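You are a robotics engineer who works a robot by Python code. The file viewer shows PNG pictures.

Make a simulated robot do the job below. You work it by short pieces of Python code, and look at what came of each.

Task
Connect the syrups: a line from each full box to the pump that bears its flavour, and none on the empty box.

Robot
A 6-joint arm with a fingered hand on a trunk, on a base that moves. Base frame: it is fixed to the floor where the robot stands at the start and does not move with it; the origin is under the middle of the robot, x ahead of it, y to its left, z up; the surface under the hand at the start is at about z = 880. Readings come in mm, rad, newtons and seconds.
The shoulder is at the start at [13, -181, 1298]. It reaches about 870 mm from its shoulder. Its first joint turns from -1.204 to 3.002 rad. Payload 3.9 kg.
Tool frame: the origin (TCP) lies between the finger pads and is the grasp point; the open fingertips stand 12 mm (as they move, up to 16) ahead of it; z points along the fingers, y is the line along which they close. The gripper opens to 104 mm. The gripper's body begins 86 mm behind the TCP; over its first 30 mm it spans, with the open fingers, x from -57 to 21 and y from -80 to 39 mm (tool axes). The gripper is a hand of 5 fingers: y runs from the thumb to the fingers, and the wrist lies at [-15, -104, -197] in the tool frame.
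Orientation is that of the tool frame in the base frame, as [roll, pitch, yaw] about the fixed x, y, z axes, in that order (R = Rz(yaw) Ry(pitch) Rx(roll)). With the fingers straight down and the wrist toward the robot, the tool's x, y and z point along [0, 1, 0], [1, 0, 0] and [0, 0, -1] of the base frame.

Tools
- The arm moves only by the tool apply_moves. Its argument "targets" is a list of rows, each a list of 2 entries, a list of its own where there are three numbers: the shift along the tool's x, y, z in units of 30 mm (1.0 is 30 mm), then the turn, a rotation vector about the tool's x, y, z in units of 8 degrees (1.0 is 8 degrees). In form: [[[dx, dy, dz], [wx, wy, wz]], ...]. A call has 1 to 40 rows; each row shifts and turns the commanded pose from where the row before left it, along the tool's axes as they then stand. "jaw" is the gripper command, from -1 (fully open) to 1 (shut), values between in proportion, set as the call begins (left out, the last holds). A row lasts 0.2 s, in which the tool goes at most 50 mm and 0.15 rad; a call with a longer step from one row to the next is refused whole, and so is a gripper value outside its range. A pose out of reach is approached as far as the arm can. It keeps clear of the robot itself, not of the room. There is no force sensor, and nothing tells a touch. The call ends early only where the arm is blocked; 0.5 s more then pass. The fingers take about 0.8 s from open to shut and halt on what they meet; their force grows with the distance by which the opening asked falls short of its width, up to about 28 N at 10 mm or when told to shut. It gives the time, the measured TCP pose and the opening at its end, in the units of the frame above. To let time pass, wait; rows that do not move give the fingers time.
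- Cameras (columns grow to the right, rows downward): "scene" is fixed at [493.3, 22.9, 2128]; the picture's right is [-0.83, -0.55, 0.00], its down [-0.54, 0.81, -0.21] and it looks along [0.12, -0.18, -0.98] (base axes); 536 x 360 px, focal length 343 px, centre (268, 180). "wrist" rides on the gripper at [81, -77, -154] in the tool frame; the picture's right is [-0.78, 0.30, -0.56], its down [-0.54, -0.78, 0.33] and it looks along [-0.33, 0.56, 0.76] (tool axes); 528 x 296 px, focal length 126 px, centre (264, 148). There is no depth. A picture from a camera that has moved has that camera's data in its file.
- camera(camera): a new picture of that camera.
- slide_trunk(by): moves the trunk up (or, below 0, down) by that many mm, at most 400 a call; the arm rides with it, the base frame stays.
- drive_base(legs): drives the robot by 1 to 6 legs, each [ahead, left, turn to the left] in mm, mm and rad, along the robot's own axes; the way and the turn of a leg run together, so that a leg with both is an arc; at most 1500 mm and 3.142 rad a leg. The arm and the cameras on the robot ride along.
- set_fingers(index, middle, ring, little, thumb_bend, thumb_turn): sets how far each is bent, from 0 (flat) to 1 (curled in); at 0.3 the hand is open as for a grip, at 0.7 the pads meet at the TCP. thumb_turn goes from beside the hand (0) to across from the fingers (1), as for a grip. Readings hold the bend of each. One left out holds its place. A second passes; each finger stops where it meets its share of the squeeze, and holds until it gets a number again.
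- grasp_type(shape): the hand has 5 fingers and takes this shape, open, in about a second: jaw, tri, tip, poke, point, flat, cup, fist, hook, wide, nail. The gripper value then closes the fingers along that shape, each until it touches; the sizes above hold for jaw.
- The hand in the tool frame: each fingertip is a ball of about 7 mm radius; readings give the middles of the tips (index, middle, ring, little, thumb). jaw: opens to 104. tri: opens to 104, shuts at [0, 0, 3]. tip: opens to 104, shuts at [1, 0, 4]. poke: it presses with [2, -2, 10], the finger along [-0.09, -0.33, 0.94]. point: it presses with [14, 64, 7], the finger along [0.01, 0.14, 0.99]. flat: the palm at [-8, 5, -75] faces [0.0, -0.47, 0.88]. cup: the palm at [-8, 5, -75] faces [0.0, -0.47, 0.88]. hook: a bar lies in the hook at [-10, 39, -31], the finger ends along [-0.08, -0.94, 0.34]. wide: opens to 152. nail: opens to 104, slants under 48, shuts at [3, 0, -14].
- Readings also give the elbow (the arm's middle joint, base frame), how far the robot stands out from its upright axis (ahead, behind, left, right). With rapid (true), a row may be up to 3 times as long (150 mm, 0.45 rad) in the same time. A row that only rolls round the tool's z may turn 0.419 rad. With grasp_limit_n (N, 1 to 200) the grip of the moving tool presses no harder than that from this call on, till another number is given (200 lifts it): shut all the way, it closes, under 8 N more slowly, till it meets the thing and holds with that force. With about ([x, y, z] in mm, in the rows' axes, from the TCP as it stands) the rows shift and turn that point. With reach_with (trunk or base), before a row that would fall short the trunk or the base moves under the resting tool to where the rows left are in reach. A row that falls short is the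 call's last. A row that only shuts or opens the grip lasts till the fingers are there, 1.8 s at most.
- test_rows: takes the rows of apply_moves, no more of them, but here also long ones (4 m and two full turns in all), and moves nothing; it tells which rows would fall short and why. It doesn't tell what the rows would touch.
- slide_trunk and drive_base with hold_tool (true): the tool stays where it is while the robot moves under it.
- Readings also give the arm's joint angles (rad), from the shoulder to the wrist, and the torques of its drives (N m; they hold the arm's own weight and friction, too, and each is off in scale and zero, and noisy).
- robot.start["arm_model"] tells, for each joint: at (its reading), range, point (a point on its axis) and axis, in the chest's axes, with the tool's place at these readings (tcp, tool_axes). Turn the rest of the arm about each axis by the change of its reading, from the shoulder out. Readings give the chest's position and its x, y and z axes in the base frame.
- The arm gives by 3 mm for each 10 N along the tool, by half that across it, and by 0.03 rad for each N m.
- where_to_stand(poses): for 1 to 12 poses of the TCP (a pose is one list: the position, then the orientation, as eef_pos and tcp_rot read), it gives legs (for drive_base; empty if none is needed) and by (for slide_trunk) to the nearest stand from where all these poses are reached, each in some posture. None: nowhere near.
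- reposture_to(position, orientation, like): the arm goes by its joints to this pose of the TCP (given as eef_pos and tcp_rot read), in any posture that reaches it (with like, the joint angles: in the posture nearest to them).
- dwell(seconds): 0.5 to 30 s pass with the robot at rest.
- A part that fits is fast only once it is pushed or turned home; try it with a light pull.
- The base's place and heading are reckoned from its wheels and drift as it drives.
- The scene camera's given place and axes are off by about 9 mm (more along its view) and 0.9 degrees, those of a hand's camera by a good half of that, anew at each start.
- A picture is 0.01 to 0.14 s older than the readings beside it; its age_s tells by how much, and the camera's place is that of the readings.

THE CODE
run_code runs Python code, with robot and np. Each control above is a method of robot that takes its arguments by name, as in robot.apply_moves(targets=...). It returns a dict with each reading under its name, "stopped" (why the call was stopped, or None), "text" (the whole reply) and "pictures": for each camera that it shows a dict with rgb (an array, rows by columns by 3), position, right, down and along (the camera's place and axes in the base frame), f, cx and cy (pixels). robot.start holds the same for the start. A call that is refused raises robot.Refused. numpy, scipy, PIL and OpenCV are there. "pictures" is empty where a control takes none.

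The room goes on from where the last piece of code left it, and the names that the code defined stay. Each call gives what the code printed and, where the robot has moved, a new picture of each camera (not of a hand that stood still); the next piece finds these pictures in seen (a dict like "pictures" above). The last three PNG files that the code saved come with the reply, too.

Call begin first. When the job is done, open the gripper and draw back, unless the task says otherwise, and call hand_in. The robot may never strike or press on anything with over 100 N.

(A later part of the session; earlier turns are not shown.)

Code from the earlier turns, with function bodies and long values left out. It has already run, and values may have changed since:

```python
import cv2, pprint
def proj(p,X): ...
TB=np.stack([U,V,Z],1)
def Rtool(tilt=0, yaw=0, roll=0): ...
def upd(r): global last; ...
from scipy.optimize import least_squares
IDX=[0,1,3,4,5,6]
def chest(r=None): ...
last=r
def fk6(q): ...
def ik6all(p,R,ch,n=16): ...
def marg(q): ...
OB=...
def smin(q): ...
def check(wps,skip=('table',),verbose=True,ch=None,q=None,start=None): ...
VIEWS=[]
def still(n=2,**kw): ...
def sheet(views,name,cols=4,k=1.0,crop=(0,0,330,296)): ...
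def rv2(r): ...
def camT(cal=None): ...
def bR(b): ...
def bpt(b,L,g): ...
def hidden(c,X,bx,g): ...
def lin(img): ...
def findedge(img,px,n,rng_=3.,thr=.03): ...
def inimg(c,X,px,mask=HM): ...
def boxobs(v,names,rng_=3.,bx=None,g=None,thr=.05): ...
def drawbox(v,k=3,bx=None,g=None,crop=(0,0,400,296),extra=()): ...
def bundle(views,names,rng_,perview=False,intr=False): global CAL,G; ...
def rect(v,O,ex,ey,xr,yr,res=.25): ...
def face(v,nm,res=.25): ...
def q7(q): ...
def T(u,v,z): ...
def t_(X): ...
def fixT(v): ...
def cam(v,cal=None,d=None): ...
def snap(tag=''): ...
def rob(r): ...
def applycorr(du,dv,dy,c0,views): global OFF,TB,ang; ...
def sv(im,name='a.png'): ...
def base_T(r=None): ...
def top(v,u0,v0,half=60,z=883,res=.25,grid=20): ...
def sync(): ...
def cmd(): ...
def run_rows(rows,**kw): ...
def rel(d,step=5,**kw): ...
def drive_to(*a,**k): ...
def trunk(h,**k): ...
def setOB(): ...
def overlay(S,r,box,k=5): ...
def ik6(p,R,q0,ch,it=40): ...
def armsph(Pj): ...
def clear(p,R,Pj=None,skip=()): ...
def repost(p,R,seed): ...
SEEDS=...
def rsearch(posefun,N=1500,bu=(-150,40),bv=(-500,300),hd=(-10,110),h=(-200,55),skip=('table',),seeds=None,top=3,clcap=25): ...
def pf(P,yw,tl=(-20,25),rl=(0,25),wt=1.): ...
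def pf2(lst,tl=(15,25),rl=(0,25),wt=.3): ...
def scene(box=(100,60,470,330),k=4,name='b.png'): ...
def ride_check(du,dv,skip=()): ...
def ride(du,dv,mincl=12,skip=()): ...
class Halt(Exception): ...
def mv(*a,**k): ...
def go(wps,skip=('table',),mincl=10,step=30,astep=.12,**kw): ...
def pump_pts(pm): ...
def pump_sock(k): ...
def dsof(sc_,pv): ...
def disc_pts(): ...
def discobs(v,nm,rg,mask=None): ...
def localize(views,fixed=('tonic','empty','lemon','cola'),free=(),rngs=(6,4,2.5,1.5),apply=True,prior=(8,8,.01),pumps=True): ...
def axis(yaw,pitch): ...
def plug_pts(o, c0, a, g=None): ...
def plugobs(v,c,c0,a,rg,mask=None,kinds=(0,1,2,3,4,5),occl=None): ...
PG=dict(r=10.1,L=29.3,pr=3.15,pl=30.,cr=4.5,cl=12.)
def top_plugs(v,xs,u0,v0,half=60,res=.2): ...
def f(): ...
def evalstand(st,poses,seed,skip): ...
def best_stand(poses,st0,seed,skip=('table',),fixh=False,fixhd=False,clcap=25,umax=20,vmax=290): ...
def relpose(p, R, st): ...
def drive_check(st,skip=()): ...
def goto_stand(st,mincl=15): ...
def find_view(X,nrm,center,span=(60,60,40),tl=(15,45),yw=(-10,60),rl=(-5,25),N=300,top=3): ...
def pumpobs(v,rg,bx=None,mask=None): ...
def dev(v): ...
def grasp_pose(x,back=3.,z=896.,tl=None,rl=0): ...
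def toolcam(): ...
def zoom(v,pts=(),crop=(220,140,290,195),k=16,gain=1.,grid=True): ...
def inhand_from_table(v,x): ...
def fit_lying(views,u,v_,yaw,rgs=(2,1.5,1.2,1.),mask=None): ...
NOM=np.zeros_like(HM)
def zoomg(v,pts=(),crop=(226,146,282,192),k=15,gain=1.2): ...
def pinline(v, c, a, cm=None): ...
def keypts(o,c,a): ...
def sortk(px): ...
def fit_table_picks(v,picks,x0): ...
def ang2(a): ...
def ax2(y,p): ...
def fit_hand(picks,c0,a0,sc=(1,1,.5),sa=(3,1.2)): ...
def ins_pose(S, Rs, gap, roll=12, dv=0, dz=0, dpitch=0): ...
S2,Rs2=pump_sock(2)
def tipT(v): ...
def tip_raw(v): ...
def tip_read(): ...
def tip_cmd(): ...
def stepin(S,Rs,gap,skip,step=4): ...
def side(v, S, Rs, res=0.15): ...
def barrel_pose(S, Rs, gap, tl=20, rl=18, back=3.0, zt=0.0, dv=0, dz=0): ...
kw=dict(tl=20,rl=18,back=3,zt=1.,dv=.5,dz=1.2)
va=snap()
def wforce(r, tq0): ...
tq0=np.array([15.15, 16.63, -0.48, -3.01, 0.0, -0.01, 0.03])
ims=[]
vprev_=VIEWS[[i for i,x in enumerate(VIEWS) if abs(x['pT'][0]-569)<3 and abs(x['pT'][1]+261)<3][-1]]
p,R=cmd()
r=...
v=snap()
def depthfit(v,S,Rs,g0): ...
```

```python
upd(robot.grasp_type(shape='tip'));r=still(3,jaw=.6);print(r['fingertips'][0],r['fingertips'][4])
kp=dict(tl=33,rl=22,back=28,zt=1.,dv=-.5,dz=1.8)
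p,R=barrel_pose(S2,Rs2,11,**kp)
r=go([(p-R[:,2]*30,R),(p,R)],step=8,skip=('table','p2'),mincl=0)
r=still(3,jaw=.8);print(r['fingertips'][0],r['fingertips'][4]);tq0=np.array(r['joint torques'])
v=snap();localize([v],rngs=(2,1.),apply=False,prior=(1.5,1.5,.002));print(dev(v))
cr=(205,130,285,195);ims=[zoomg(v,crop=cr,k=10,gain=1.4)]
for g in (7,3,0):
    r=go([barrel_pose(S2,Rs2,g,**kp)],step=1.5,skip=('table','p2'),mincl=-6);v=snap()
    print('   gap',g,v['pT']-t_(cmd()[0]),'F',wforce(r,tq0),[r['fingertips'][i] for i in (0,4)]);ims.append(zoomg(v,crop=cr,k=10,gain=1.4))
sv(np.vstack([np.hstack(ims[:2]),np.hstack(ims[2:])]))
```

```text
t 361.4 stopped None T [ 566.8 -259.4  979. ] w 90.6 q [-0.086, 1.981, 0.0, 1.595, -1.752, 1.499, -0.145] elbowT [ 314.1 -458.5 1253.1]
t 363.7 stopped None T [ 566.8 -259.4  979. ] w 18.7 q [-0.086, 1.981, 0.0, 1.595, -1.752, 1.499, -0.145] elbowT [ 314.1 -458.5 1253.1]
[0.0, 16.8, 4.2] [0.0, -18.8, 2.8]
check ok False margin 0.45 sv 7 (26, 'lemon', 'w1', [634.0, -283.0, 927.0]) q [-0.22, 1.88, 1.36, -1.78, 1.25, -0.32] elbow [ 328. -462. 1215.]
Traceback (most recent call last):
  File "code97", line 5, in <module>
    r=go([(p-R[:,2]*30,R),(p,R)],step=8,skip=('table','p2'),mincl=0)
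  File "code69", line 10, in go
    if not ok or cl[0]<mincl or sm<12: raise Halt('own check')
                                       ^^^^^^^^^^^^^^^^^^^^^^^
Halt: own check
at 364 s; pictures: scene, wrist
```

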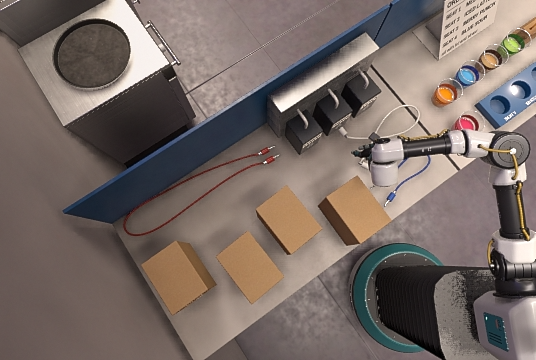

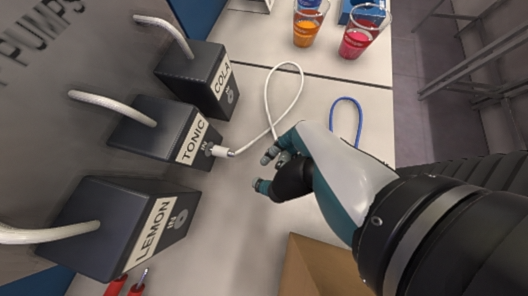

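```python
p,R=barrel_pose(S2,Rs2,11,**kp)
st=best_stand([cmd(),(p-R[:,2]*30,R),(p,R),barrel_pose(S2,Rs2,-8,**kp)],base_T()+(-160,),np.array(last['joint angles'])[IDX],('table','p2'),fixh=True,fixhd=True)
drive_to(st[0],st[1],hold_tool=True)
v=sync();localize([v],rngs=(3.5,2.5,1.5,1.))
p,R=barrel_pose(S2,Rs2,11,**kp)
r=go([(p-R[:,2]*30,R)],step=8,skip=('table','p2'),mincl=0)
v=snap();localize([v],rngs=(2,1.),apply=False,prior=(1.5,1.5,.002));dd=dev(v);print(dd)
kp['dv']=-1.2-dd[0][1];kp['dz']=-dd[0][2]
r=go([barrel_pose(S2,Rs2,11,**kp)],step=8,skip=('table','p2'),mincl=0)
r=still(3,jaw=.8);print(r['fingertips'][0],r['fingertips'][4]);tq0=np.array(r['joint torques'])
v=snap();localize([v],rngs=(2,1.),apply=False,prior=(1.5,1.5,.002));print(dev(v))
cr=(205,130,285,195);ims=[zoomg(v,crop=cr,k=10,gain=1.4)]
for g in (7,3,0):
    r=go([barrel_pose(S2,Rs2,g,**kp)],step=1.5,skip=('table','p2'),mincl=-6);v=snap()
    print('   gap',g,v['pT']-t_(cmd()[0]),'F',wforce(r,tq0),[r['fingertips'][i] for i in (0,4)]);ims.append(zoomg(v,crop=cr,k=10,gain=1.4))
sv(np.vstack([np.hstack(ims[:2]),np.hstack(ims[2:])]))
```

```text
stand [-146. -326.   57. -160.] E 0.0 m 0.37 sv 75 (26, 'lemon', 'w1') [-0.31, 2.2, 1.5, -1.52, 1.31, -0.12] [-0.53, 2.12, 1.2, -1.46, 1.05, -0.33]
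t 365.2 stopped None T [ 566.6 -260.4  978.6] w 18.6 q [-0.328, 2.241, 0.0, 1.511, -1.496, 1.302, -0.093] elbowT [ 311.4 -434.4 1303.4]
base [-146.1 -328.8   56.7]
loc n 141 med 0.08 corr [ 0.6 -0.7] yaw 0.14 {}
check ok True margin 0.39 sv 82 (41, 'lemon', 'w1', [580.0, -269.0, 972.0]) q [-0.31, 2.06, 1.38, -1.62, 1.21, -0.24] elbow [ 326. -474. 1256.]
t 367.5 stopped None T [ 615.8 -290.8  949.3] w 18.6 q [-0.312, 2.065, 0.0, 1.401, -1.618, 1.215, -0.22] elbowT [ 322.4 -476.  1257.7]
   dev [-1.4  1.3 -0.7] tq [13.27, 17.91, -0.49, -2.17, -0.16, 0.0, -0.04]
loc n 118 med 0.11 corr [-0.2  0.2] yaw 0.19 {}
(array([-0. ,  0.9, -0.1]), array([0. , 0.1, 0.2]))
check ok True margin 0.45 sv 87 (27, 'lemon', 'w1', [634.0, -284.0, 925.0]) q [-0.47, 2.12, 1.3, -1.52, 1.09, -0.25] elbow [ 334. -444. 1255.]
t 368.5 stopped None T [ 631.9 -282.1  925.9] w 18.9 q [-0.468, 2.128, 0.0, 1.311, -1.524, 1.098, -0.234] elbowT [ 330.4 -443.8 1259.9]
   dev [-1.7  2.2  0.9] tq [14.67, 15.51, -0.38, -2.91, -0.02, -0.32, -0.11]
t 370.3 stopped None T [ 631.4 -281.8  926. ] w 10.7 q [-0.469, 2.128, 0.0, 1.311, -1.524, 1.094, -0.234] elbowT [ 329.7 -444.  1258. ]
[1.0, 11.3, 2.3] [-0.1, -11.5, 3.0]
loc n 112 med 0.08 corr [ 0.9 -0.1] yaw 0.06 {}
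(array([-0.4,  1.2,  1.3]), array([-0. , -0.1, -0.1]))
check ok True margin 0.45 sv 89 (27, 'lemon', 'w1', [638.0, -284.0, 925.0]) q [-0.49, 2.12, 1.28, -1.51, 1.08, -0.27] elbow [ 334. -441. 1254.]
t 371.5 stopped None T [ 636.4 -283.   925.9] w 8.1 q [-0.48, 2.133, 0.0, 1.293, -1.51, 1.087, -0.246] elbowT [ 332.8 -443.4 1260.2]
   dev [-1.1  1.2  0.9] tq [14.99, 15.17, -0.5, -2.75, -0.28, 0.1, 0.06]
   gap 7 [ 0.1  0.3 -0.3] F [ 1.1  0.5 -3.2] [[1.0, 11.5, 3.8], [-1.1, -12.8, 3.3]]
check ok True margin 0.44 sv 89 (28, 'lemon', 'w1', [642.0, -284.0, 925.0]) q [-0.49, 2.12, 1.26, -1.5, 1.07, -0.28] elbow [ 335. -439. 1254.]
t 372.4 stopped None T [ 636.9 -283.2  924.6] w 8.0 q [-0.494, 2.136, 0.0, 1.278, -1.494, 1.08, -0.26] elbowT [ 331.5 -438.1 1259.4]
   dev [-4.7  1.1 -0.4] tq [14.92, 16.45, -0.39, -4.1, -0.63, -0.31, 0.04]
   gap 3 [-2.1  2.1  0.4] F [-1.8 -0.  -3.8] [[1.0, 11.5, 3.8], [-1.0, -11.5, 2.6]]
check ok True margin 0.44 sv 89 (28, 'lemon', 'w1', [645.0, -284.0, 925.0]) q [-0.51, 2.13, 1.24, -1.48, 1.06, -0.29] elbow [ 335. -437. 1253.]
t 373.0 stopped None T [ 640.4 -282.5  925. ] w 8.0 q [-0.503, 2.14, 0.0, 1.265, -1.482, 1.077, -0.271] elbowT [ 332.9 -435.2 1257.6]
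   dev [-4.2  1.8 -0. ] tq [15.84, 15.83, -0.48, -5.39, -1.42, -0.76, 0.22]
   gap 0 [-3.1  1.6 -0.1] F [-7.3  0.6 -2.6] [[1.0, 11.5, 3.8], [-2.7, -11.7, 3.0]]
at 373 s; pictures: scene, wrist, a.png
```

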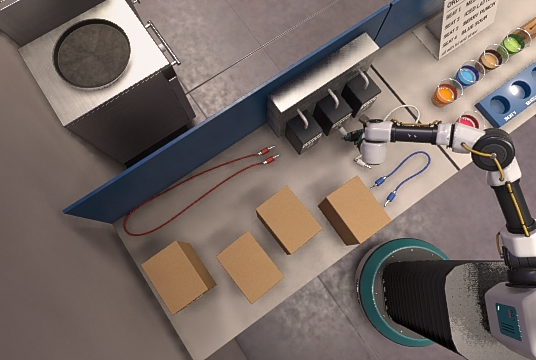

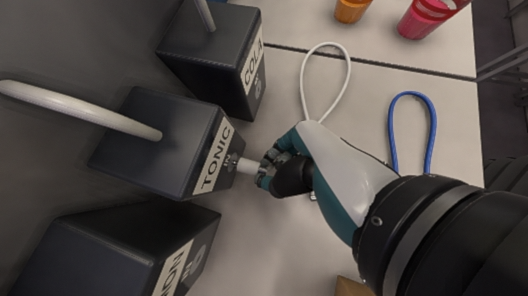

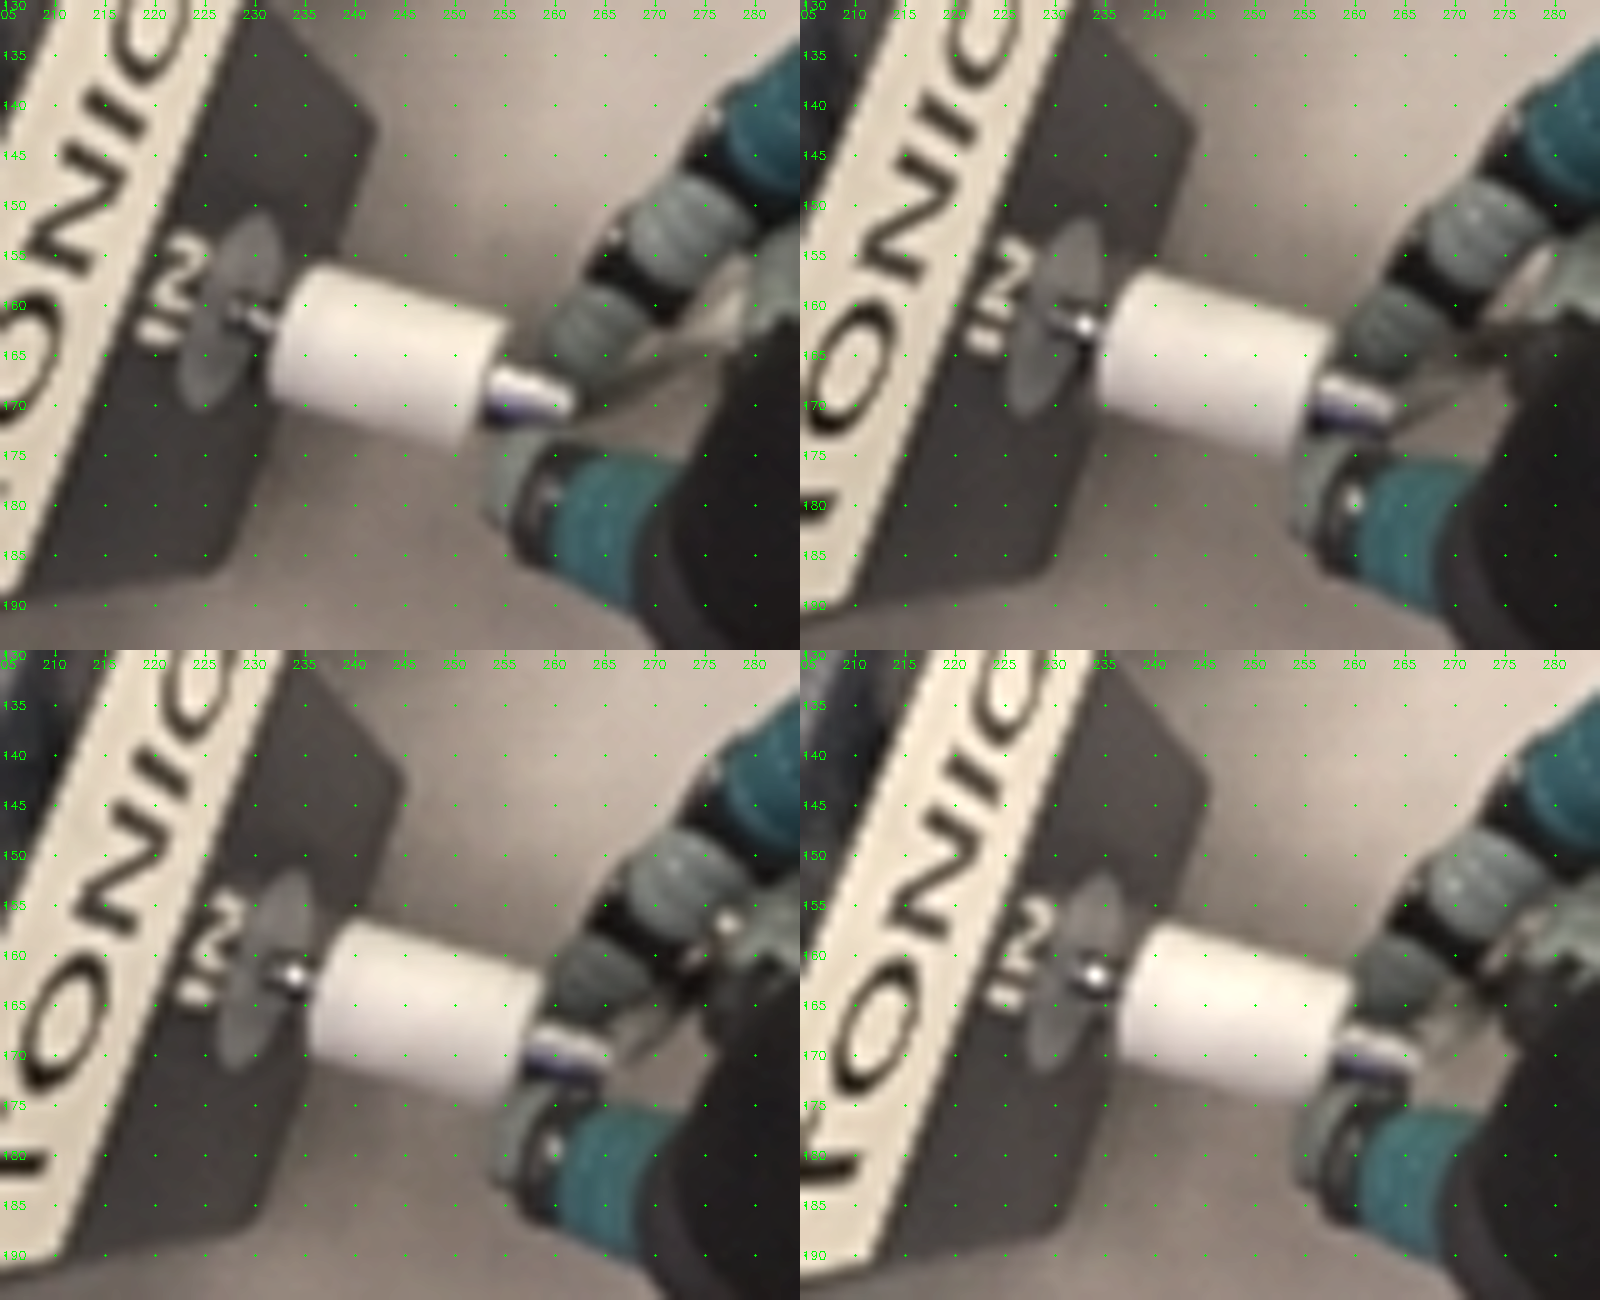

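```python
def gapnow(v,S,Rs,g0):
    localize([v],rngs=(2.5,1.5,1.),apply=False,prior=(2,2,.003));return depthfit(v,S,Rs,g0)
g0=gapnow(v,S2,Rs2,10.5)[0]
ims=[]
for g in (-3,-6,-9,-12):
    r=go([barrel_pose(S2,Rs2,g,**kp)],step=1.5,skip=('table','p2'),mincl=-6);v=snap();F=wforce(r,tq0)
    print('   gap',g,v['pT']-t_(cmd()[0]),'F',F,[r['fingertips'][i] for i in (0,4)]);ims.append(zoomg(v,crop=cr,k=10,gain=1.4))
    g0=gapnow(v,S2,Rs2,g0)[0]
    if F[0]<-25: break
while len(ims)<4: ims.append(ims[-1]*0)
sv(np.vstack([np.hstack(ims[:2]),np.hstack(ims[2:])]))
```

```text
loc n 109 med 0.09 corr [-0.7 -0. ] yaw 0.07 {}
gap 11.3 yaw 1.4 pitch 0.1 21
check ok True margin 0.43 sv 90 (29, 'lemon', 'w1', [648.0, -284.0, 925.0]) q [-0.53, 2.14, 1.22, -1.46, 1.05, -0.31] elbow [ 335. -433. 1254.]
t 374.2 stopped None T [ 643.4 -283.1  924.3] w 8.1 q [-0.511, 2.142, 0.0, 1.248, -1.471, 1.07, -0.286] elbowT [ 336.7 -433.7 1259.3]
   dev [-4.1  1.3 -0.7] tq [16.37, 15.47, -0.32, -4.68, -1.34, -0.65, 0.32]
   gap -3 [-3.1  1.1 -0.7] F [-6.3  0.8 -2.8] [[-0.5, 14.6, 5.5], [-5.3, -13.1, 3.4]]
loc n 104 med 0.09 corr [ 0.  -0.4] yaw 0.09 {}
gap 10.8 yaw 0.4 pitch 0.1 20
check ok True margin 0.42 sv 90 (30, 'lemon', 'w1', [651.0, -284.0, 925.0]) q [-0.54, 2.14, 1.2, -1.45, 1.04, -0.32] elbow [ 335. -431. 1253.]
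t 375.1 stopped None T [ 645.6 -283.6  925.6] w 8.1 q [-0.522, 2.147, 0.0, 1.236, -1.459, 1.063, -0.297] elbowT [ 336.1 -435.5 1256.6]
   dev [-5.   0.8  0.6] tq [15.62, 16.15, -0.44, -5.48, -1.29, -0.88, 0.29]
   gap -6 [-4.3  0.2  1.5] F [-7.2  0.1 -3. ] [[-0.5, 14.6, 5.5], [-6.8, -13.0, 3.3]]
loc n 104 med 0.09 corr [-0.4  0.9] yaw 0.15 {}
gap 10.8 yaw -0.3 pitch 0.1 21
check ok True margin 0.42 sv 89 (30, 'lemon', 'w1', [654.0, -284.0, 925.0]) q [-0.56, 2.15, 1.18, -1.43, 1.04, -0.34] elbow [ 335. -428. 1253.]
t 376.1 stopped None T [ 647.  -283.2  924.9] w 8.1 q [-0.531, 2.149, 0.0, 1.222, -1.449, 1.059, -0.307] elbowT [ 335.2 -430.4 1260.3]
   dev [-6.5  1.1 -0.1] tq [15.59, 15.92, -0.4, -5.87, -1.52, -1.06, 0.34]
   gap -9 [-5.6 -0.1  1.2] F [-9.2  0.3 -2.2] [[-0.5, 14.6, 5.5], [-8.3, -13.3, 3.1]]
loc n 102 med 0.08 corr [0.2 1. ] yaw 0.08 {}
gap 10.6 yaw -0.1 pitch 0.1 21
check ok True margin 0.42 sv 89 (31, 'lemon', 'w1', [657.0, -284.0, 925.0]) q [-0.57, 2.15, 1.17, -1.42, 1.03, -0.34] elbow [ 336. -426. 1252.]
t 377.1 stopped None T [ 649.1 -284.5  924.2] w 8.0 q [-0.536, 2.149, 0.0, 1.211, -1.44, 1.056, -0.321] elbowT [ 334.  -430.9 1256.8]
   dev [-7.4 -0.1 -0.8] tq [15.56, 15.77, -0.56, -6.28, -1.7, -1.1, 0.54]
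   gap -12 [-6.5  1.   1.2] F [-10.3   0.9  -2.5] [[-0.5, 14.6, 5.5], [-8.1, -12.3, 3.2]]
loc n 103 med 0.09 corr [ 0.3 -0.3] yaw 0.07 {}
gap 10.3 yaw -0.1 pitch 0.1 21
at 377 s; pictures: scene, wrist, a.png
```

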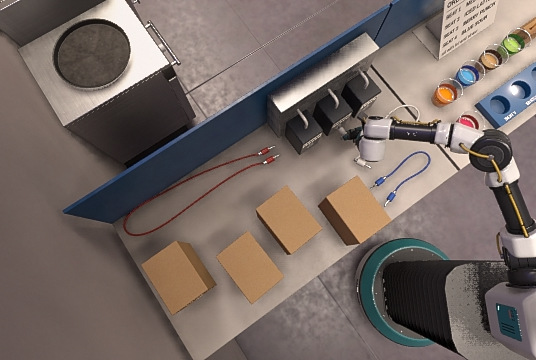

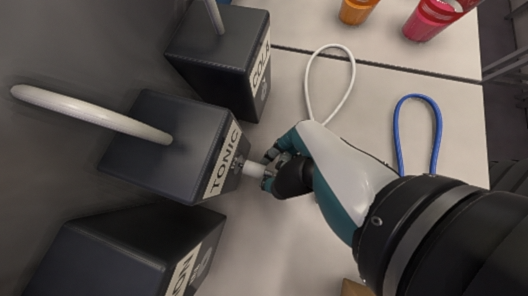

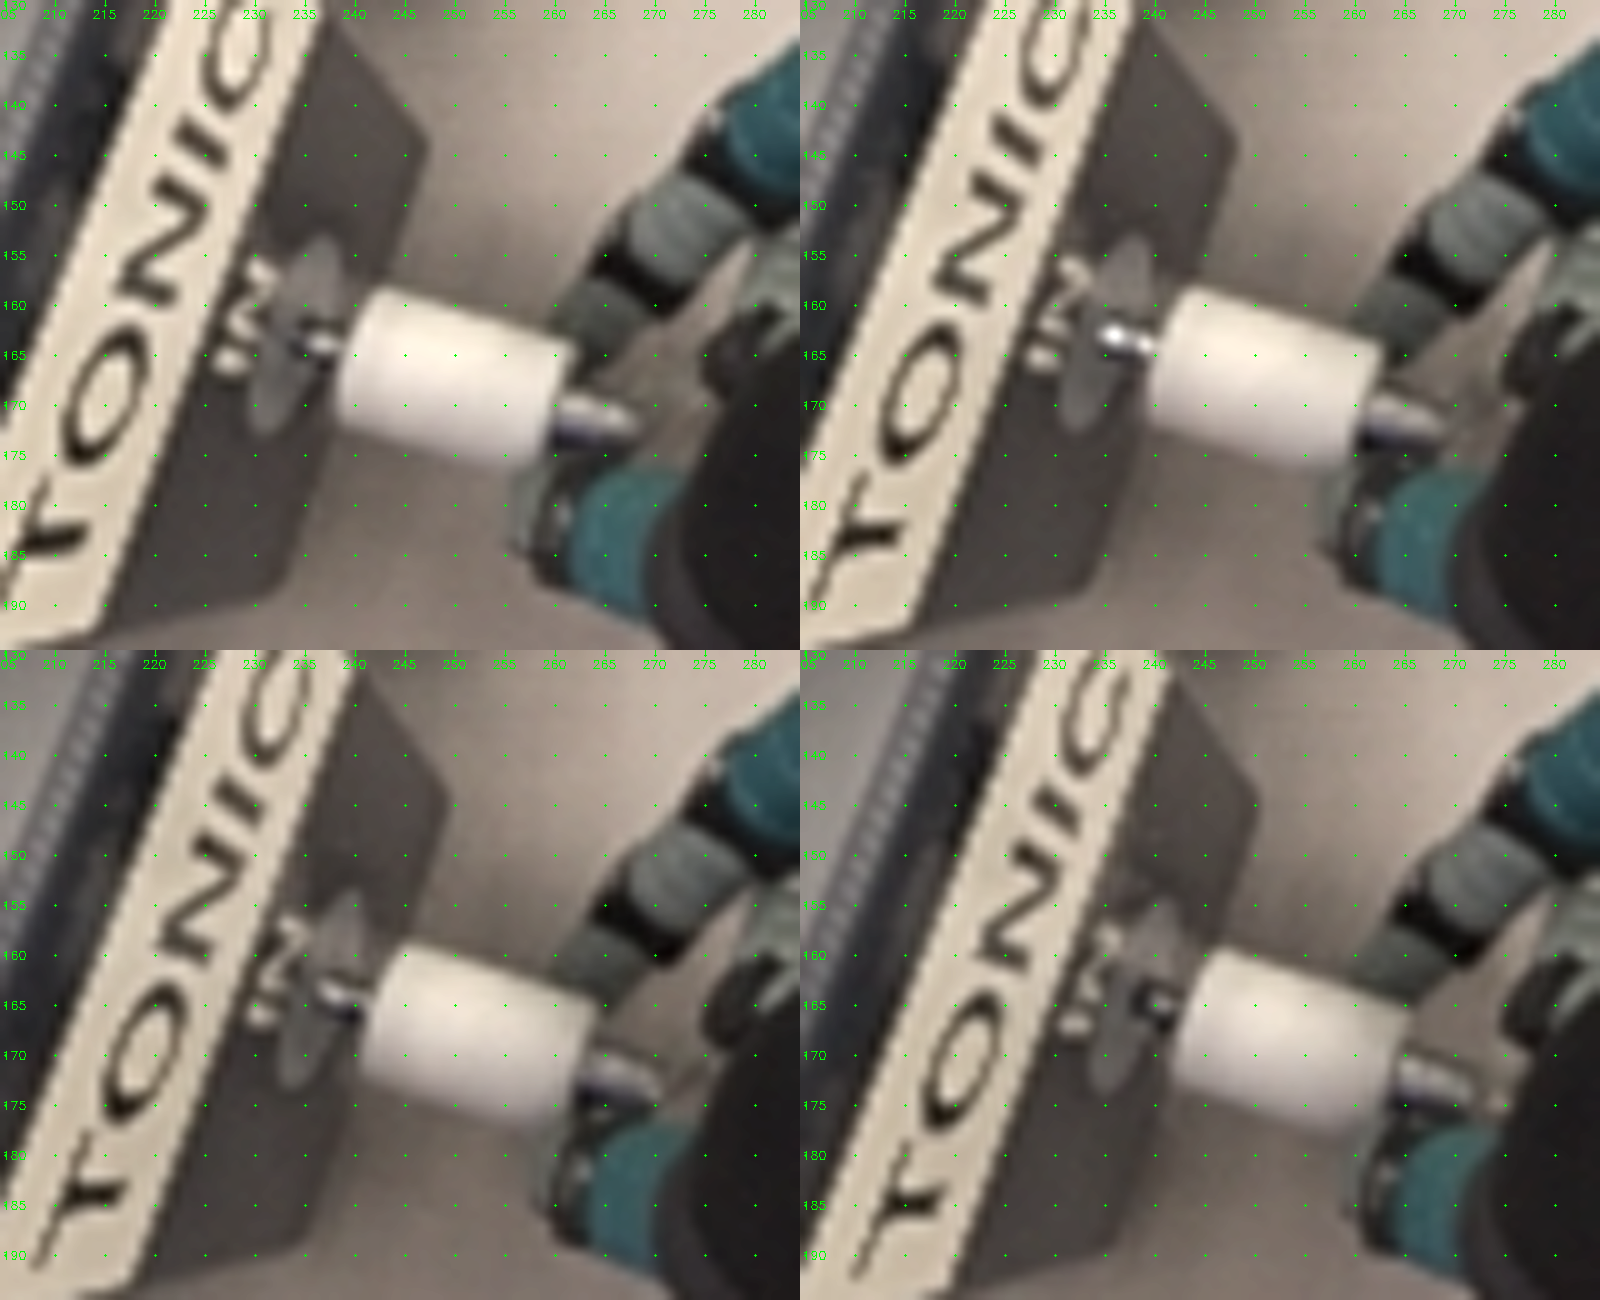

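```python
r=go([barrel_pose(S2,Rs2,12,**kp)],step=3,skip=('table','p2'),mincl=-6)
r=still(3,jaw=.35)
v=snap();g0=gapnow(v,S2,Rs2,10.5)[0];print(dev(v))
kq=dict(kp);kq.update(back=3,zt=0,dv=-dev(v)[0][1],dz=-dev(v)[0][2])
r=go([barrel_pose(S2,Rs2,g0,**kq)],step=3,skip=('table','p2'),mincl=-6)
r=still(2);tq0=np.array(r['joint torques'])
v=snap();ims=[zoomg(v,crop=cr,k=10,gain=1.4)]
r=still(3,jaw=.8);print([r['fingertips'][i] for i in (0,4)],wforce(r,tq0))
v=snap();ims.append(zoomg(v,crop=cr,k=10,gain=1.4));gapnow(v,S2,Rs2,g0)
for g in (g0+3,g0+6):
    r=go([barrel_pose(S2,Rs2,g,**kq)],step=1.5,skip=('table','p2'),mincl=-6);v=snap();F=wforce(r,tq0)
    print('   gap',g,v['pT']-t_(cmd()[0]),'F',F,[r['fingertips'][i] for i in (0,4)]);ims.append(zoomg(v,crop=cr,k=10,gain=1.4))
    gapnow(v,S2,Rs2,g0)
sv(np.vstack([np.hstack(ims[:2]),np.hstack(ims[2:])]))
```

```text
check ok True margin 0.44 sv 89 (27, 'lemon', 'w1', [633.0, -284.0, 925.0]) q [-0.48, 2.11, 1.29, -1.53, 1.08, -0.25] elbow [ 332. -443. 1256.]
t 378.9 stopped None T [ 634.8 -281.7  924.7] w 7.3 q [-0.466, 2.128, 0.0, 1.316, -1.529, 1.094, -0.227] elbowT [ 330.5 -443.  1260.5]
   dev [ 2.3  2.5 -0.3] tq [14.75, 14.95, -0.48, -1.53, 0.54, 0.7, -0.12]
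t 380.4 stopped None T [ 631.3 -281.7  925.2] w 32.0 q [-0.466, 2.126, 0.0, 1.318, -1.529, 1.098, -0.227] elbowT [ 330.9 -444.3 1260.9]
loc n 112 med 0.09 corr [-0.1  0.8] yaw 0.08 {}
gap 10.2 yaw 1.7 pitch 0.0 19
(array([-0.2,  1.4,  0. ]), array([ 0.1, -0. , -0.1]))
check ok True margin 0.41 sv 89 (28, 'lemon', 'w1', [646.0, -284.0, 925.0]) q [-0.57, 2.15, 1.16, -1.41, 1.03, -0.35] elbow [ 339. -424. 1251.]
t 382.8 stopped None T [ 657.8 -279.9  923.4] w 31.9 q [-0.564, 2.166, 0.0, 1.183, -1.417, 1.04, -0.326] elbowT [ 334.3 -424.  1258.3]
   dev [-2.1  3.5 -0.7] tq [15.53, 15.94, -0.4, -3.38, 0.03, -0.09, -0.09]
t 383.3 stopped None T [ 658.  -279.8  923.3] w 31.9 q [-0.565, 2.168, 0.0, 1.182, -1.415, 1.038, -0.326] elbowT [ 334.3 -424.  1258.3]
t 385.2 stopped None T [ 657.9 -281.8  923. ] w 13.7 q [-0.565, 2.168, 0.0, 1.182, -1.415, 1.038, -0.326] elbowT [ 334.3 -424.  1258.3]
[[-0.4, 12.7, 4.2], [0.3, -16.0, 3.3]] [ 0.6 -0.9 -2.7]
loc n 90 med 0.10 corr [0.3 0.3] yaw 0.10 {}
gap 10.7 yaw 0.1 pitch -0.1 21
check ok True margin 0.42 sv 90 (30, 'lemon', 'w1', [657.0, -283.0, 924.0]) q [-0.56, 2.15, 1.18, -1.43, 1.04, -0.34] elbow [ 339. -427. 1252.]
t 385.9 stopped None T [ 656.8 -280.6  923. ] w 13.7 q [-0.557, 2.164, 0.0, 1.192, -1.426, 1.044, -0.318] elbowT [ 336.5 -426.5 1256. ]
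   dev [-0.   2.8 -1.1] tq [17.61, 16.74, -0.46, -2.74, 0.18, 0.24, -0.06]
   gap 13.209659880148722 [ 2.2  1.7 -0.4] F [ 3.8 -0.2 -4. ] [[1.9, 13.6, 3.9], [0.6, -15.1, 2.5]]
loc n 93 med 0.10 corr [-0.3  0.3] yaw 0.16 {}
gap 10.4 yaw 0.6 pitch -0.1 19
check ok True margin 0.42 sv 90 (29, 'lemon', 'w1', [654.0, -283.0, 924.0]) q [-0.54, 2.15, 1.2, -1.45, 1.05, -0.32] elbow [ 339. -430. 1252.]
t 386.7 stopped None T [ 654.7 -281.8  922.7] w 13.7 q [-0.545, 2.159, 0.0, 1.208, -1.442, 1.047, -0.304] elbowT [ 333.3 -427.8 1255.7]
   dev [ 0.9  1.6 -1.4] tq [16.67, 15.32, -0.46, -1.52, 0.64, 0.79, -0.14]
   gap 16.20965988014872 [ 3.2  0.2 -0.7] F [ 7.3  0.5 -2.8] [[1.9, 13.6, 3.9], [1.4, -16.1, 3.2]]
loc n 96 med 0.10 corr [0.1 1.5] yaw 0.06 {}
gap 10.6 yaw 1.1 pitch -0.0 20
at 387 s; pictures: scene, wrist, a.png
```

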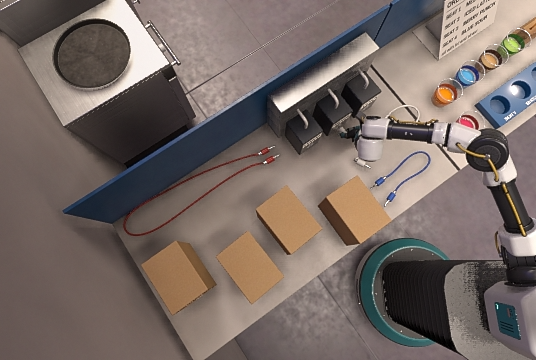

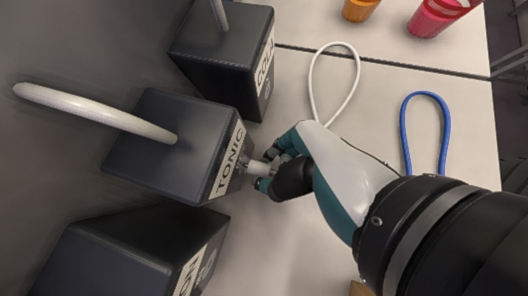

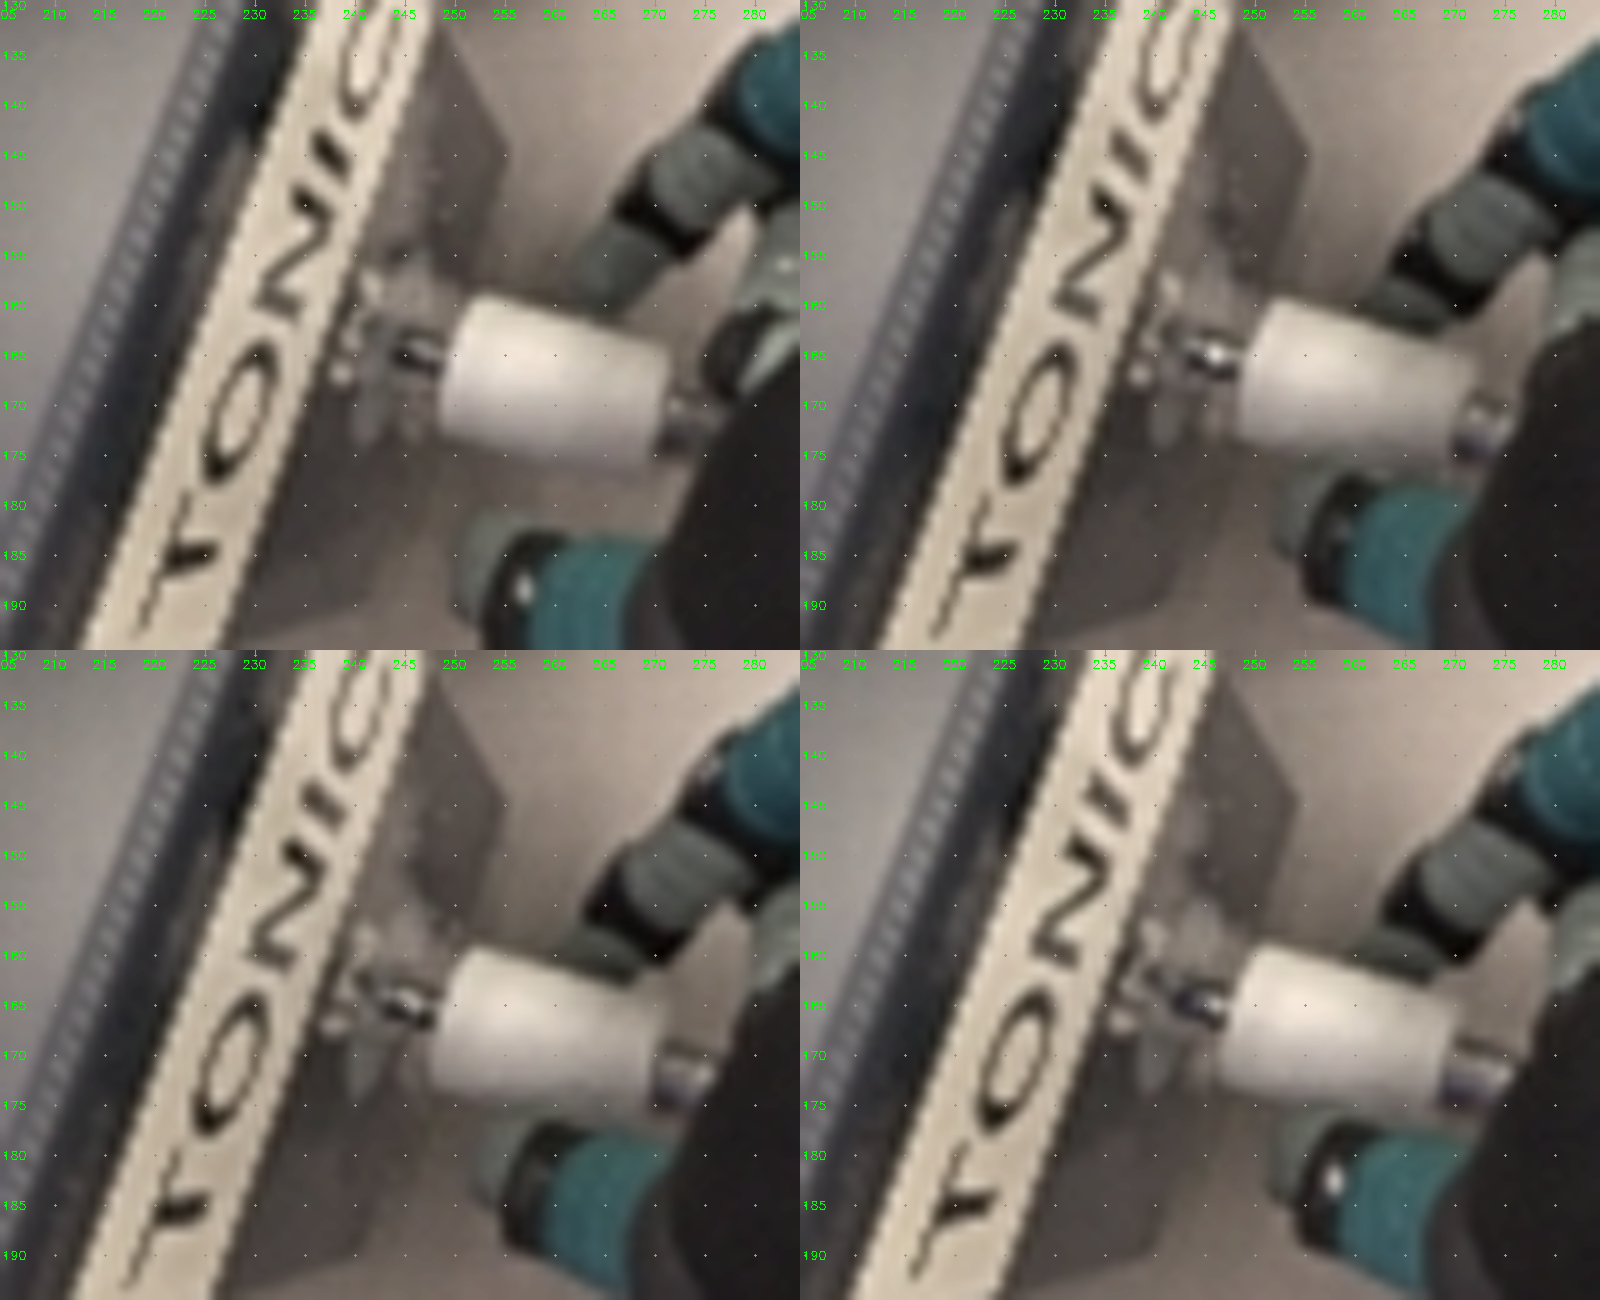

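```python
import inspect
print(kq,g0)
r=go([barrel_pose(S2,Rs2,g0,**kq)],skip=('pump','rack','pumps')) if False else None
print(OB.keys() if isinstance(OB,dict) else OB)
```

```text
{'tl': 33, 'rl': 22, 'back': 3, 'zt': 0, 'dv': np.float64(-1.4436875390581463), 'dz': np.float64(-0.032497743023895964)} 10.209659880148722
dict_keys(['lemon', 'tonic', 'empty', 'cola', 'p1', 'p2', 'p3', 'pipes', 'rack', 'back', 'left', 'table', 'cups'])
at 387 s; pictures: none, as the robot has not moved
```

```python
r=mv([barrel_pose(S2,Rs2,g0-1,**kq)],step=3,test=False)
r=mv([barrel_pose(S2,Rs2,g0,**kq)],step=3,test=False)
still(4,jaw=.35)
p,R=cmd()
go([(p-R[:,2]*70+TB@np.array([0,0,10.]),R)],skip=('table','p1','p2','p3'),mincl=-5,step=15)
v=snap();sv(side(v,S2,Rs2),'a.png');scene()
print(t_(cmd()[0]),base_T())
```

```text
t 387.8 stopped None T [ 658.3 -281.3  923.8] w 14.5 q [-0.571, 2.168, 0.0, 1.176, -1.408, 1.038, -0.333] elbowT [ 337.9 -423.4 1256.2]
   dev [-2.6  2.1 -0.3] tq [17.72, 16.43, -0.41, -4.99, -0.59, -0.58, 0.09]
t 388.3 stopped None T [ 658.1 -281.2  923.7] w 14.4 q [-0.569, 2.168, 0.0, 1.178, -1.41, 1.038, -0.332] elbowT [ 337.9 -423.4 1256.2]
   dev [-1.7  2.2 -0.4] tq [18.56, 16.26, -0.58, -4.16, -0.51, -0.4, 0.1]
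t 390.1 stopped None T [ 658.6 -281.6  925.4] w 36.3 q [-0.567, 2.168, 0.0, 1.178, -1.412, 1.038, -0.332] elbowT [ 337.9 -423.4 1256.2]
check ok True margin 0.45 sv 73 (41, 'lemon', 'w1', [650.0, -289.0, 940.0]) q [-0.16, 2.0, 1.38, -1.67, 1.33, -0.33] elbow [ 320. -498. 1254.]
t 391.8 stopped None T [ 618.6 -303.7  987.8] w 36.3 q [-0.173, 2.025, 0.0, 1.395, -1.656, 1.325, -0.302] elbowT [ 319.1 -496.7 1263.7]
   dev [-3.   1.6 -0.7] tq [12.05, 19.26, -0.51, -2.57, 0.05, -0.07, -0.11]
[ 621.6 -305.2  988.5] (-145.29433902985767, -330.8647956987097, 56.82529564949196)
at 392 s; pictures: scene, wrist, a.png, b.png
```

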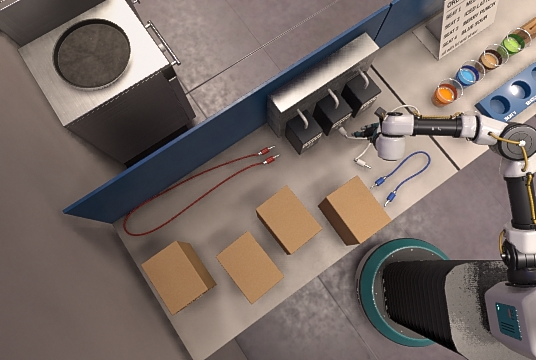

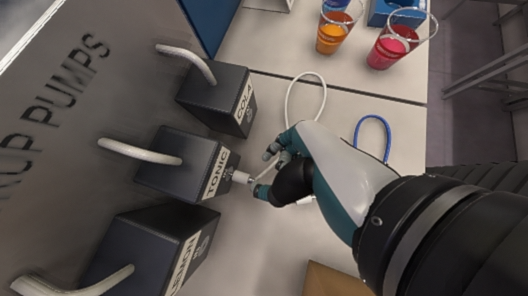

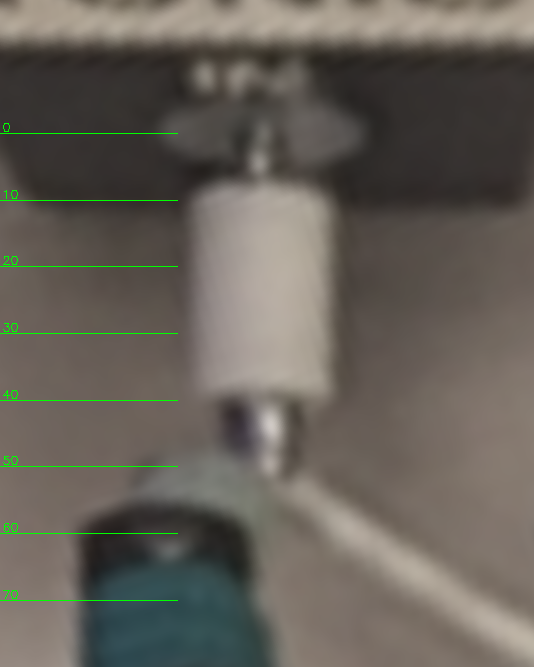

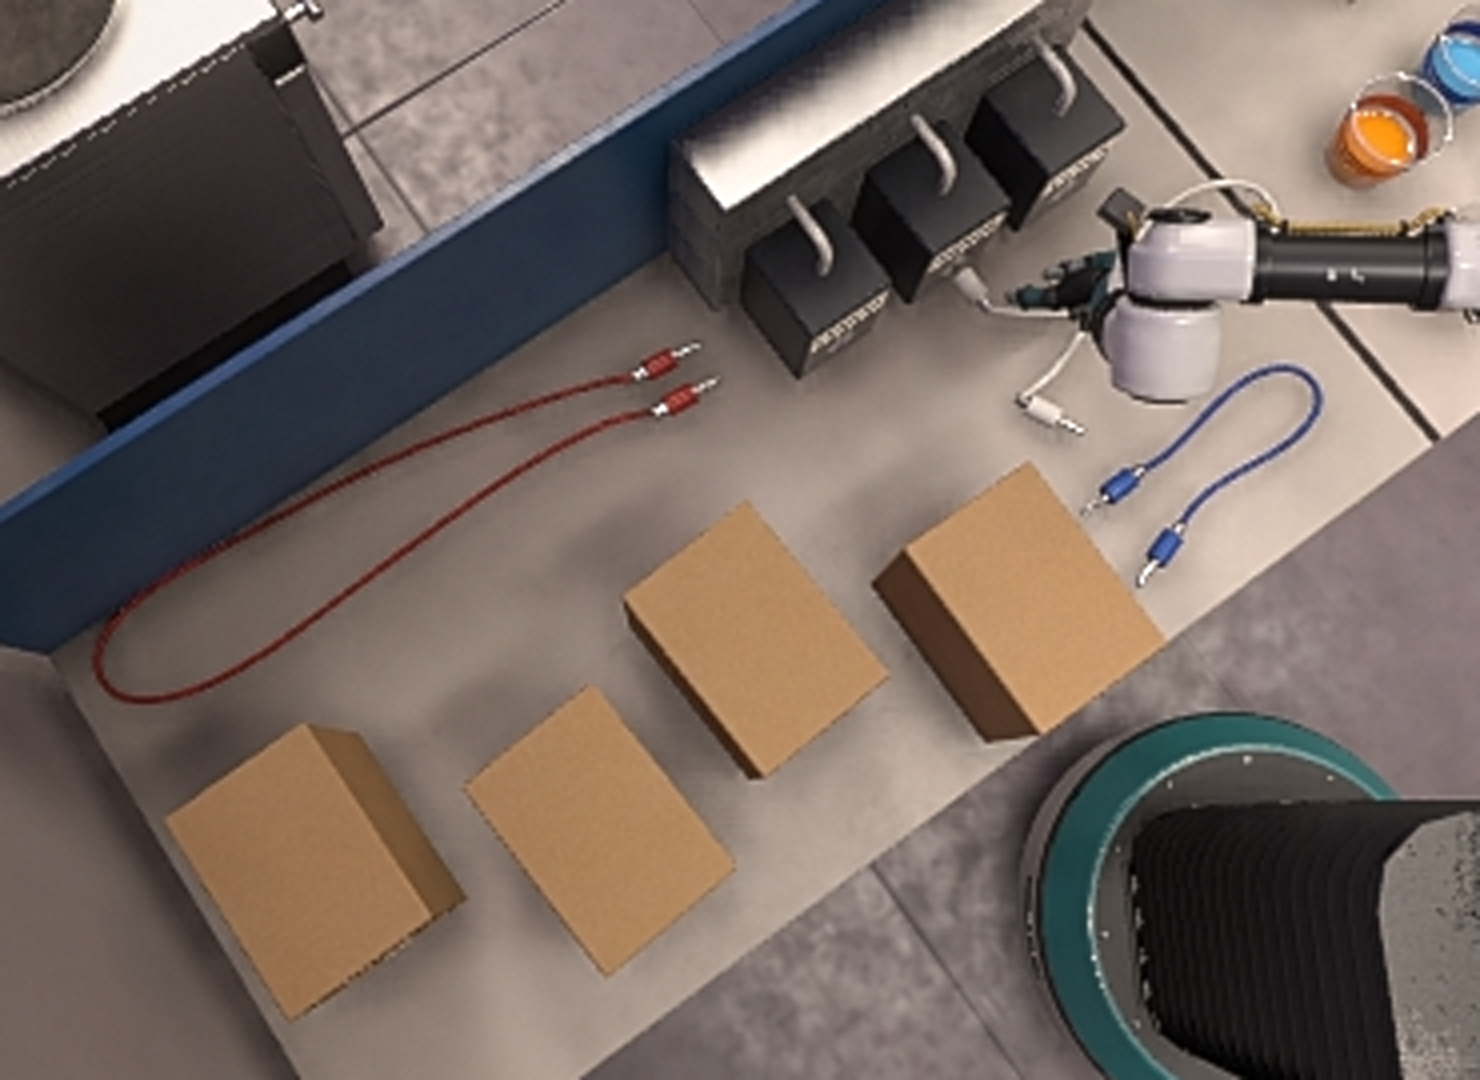

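```python
go([(T(560,-330,1090),Rtool(25,10,15))])
v1=snap();im=top(v1,520,-370,half=240,res=.5,grid=40);sv(im,'a.png');scene((250,60,470,260),5)
print(robot.start['arm_model'] if 0 else [ (np.round(j['range'],2).tolist()) for j in robot.start['arm_model']['joints']] if 'joints' in robot.start['arm_model'] else robot.start['arm_model'].keys())
print(SEEDS)
```

```text
check ok True margin 0.26 sv 56 (71, 'p3', 'h11', [613.0, -309.0, 1003.0]) q [0.28, 1.94, 1.51, -1.77, 1.75, -0.71] elbow [ 296. -550. 1253.]
t 394.1 stopped None T [ 558.4 -327.7 1090.3] w 36.3 q [0.246, 1.981, 0.0, 1.522, -1.726, 1.726, -0.681] elbowT [ 288.1 -549.1 1265.4]
   dev [-1.6  2.3  0.3] tq [9.77, 18.36, -0.46, -1.67, -0.08, 0.03, 0.04]
dict_keys(['at', 'range', 'point', 'axis', 'slides', 'tcp', 'tool_axes'])
{'down': [0.6, 0.4, 1.1, 0.1, -1.3, 0.8], 'up': [-0.5, 2.1, 1.6, 1.2, -0.9, 1.6], 'downF': [0.6, 0.5, 1.0, -2.2, 1.3, -1.8], 'downF2': [0.6, 0.3, 1.0, 2.5, 1.4, -1.5], 'upF': [-0.5, 2.1, 1.5, -1.6, 0.8, -1.5], 'upF2': [-0.5, 2.1, 1.5, -1.0, 0.8, 1.8]}
at 394 s; pictures: scene, wrist, a.png, b.png
```

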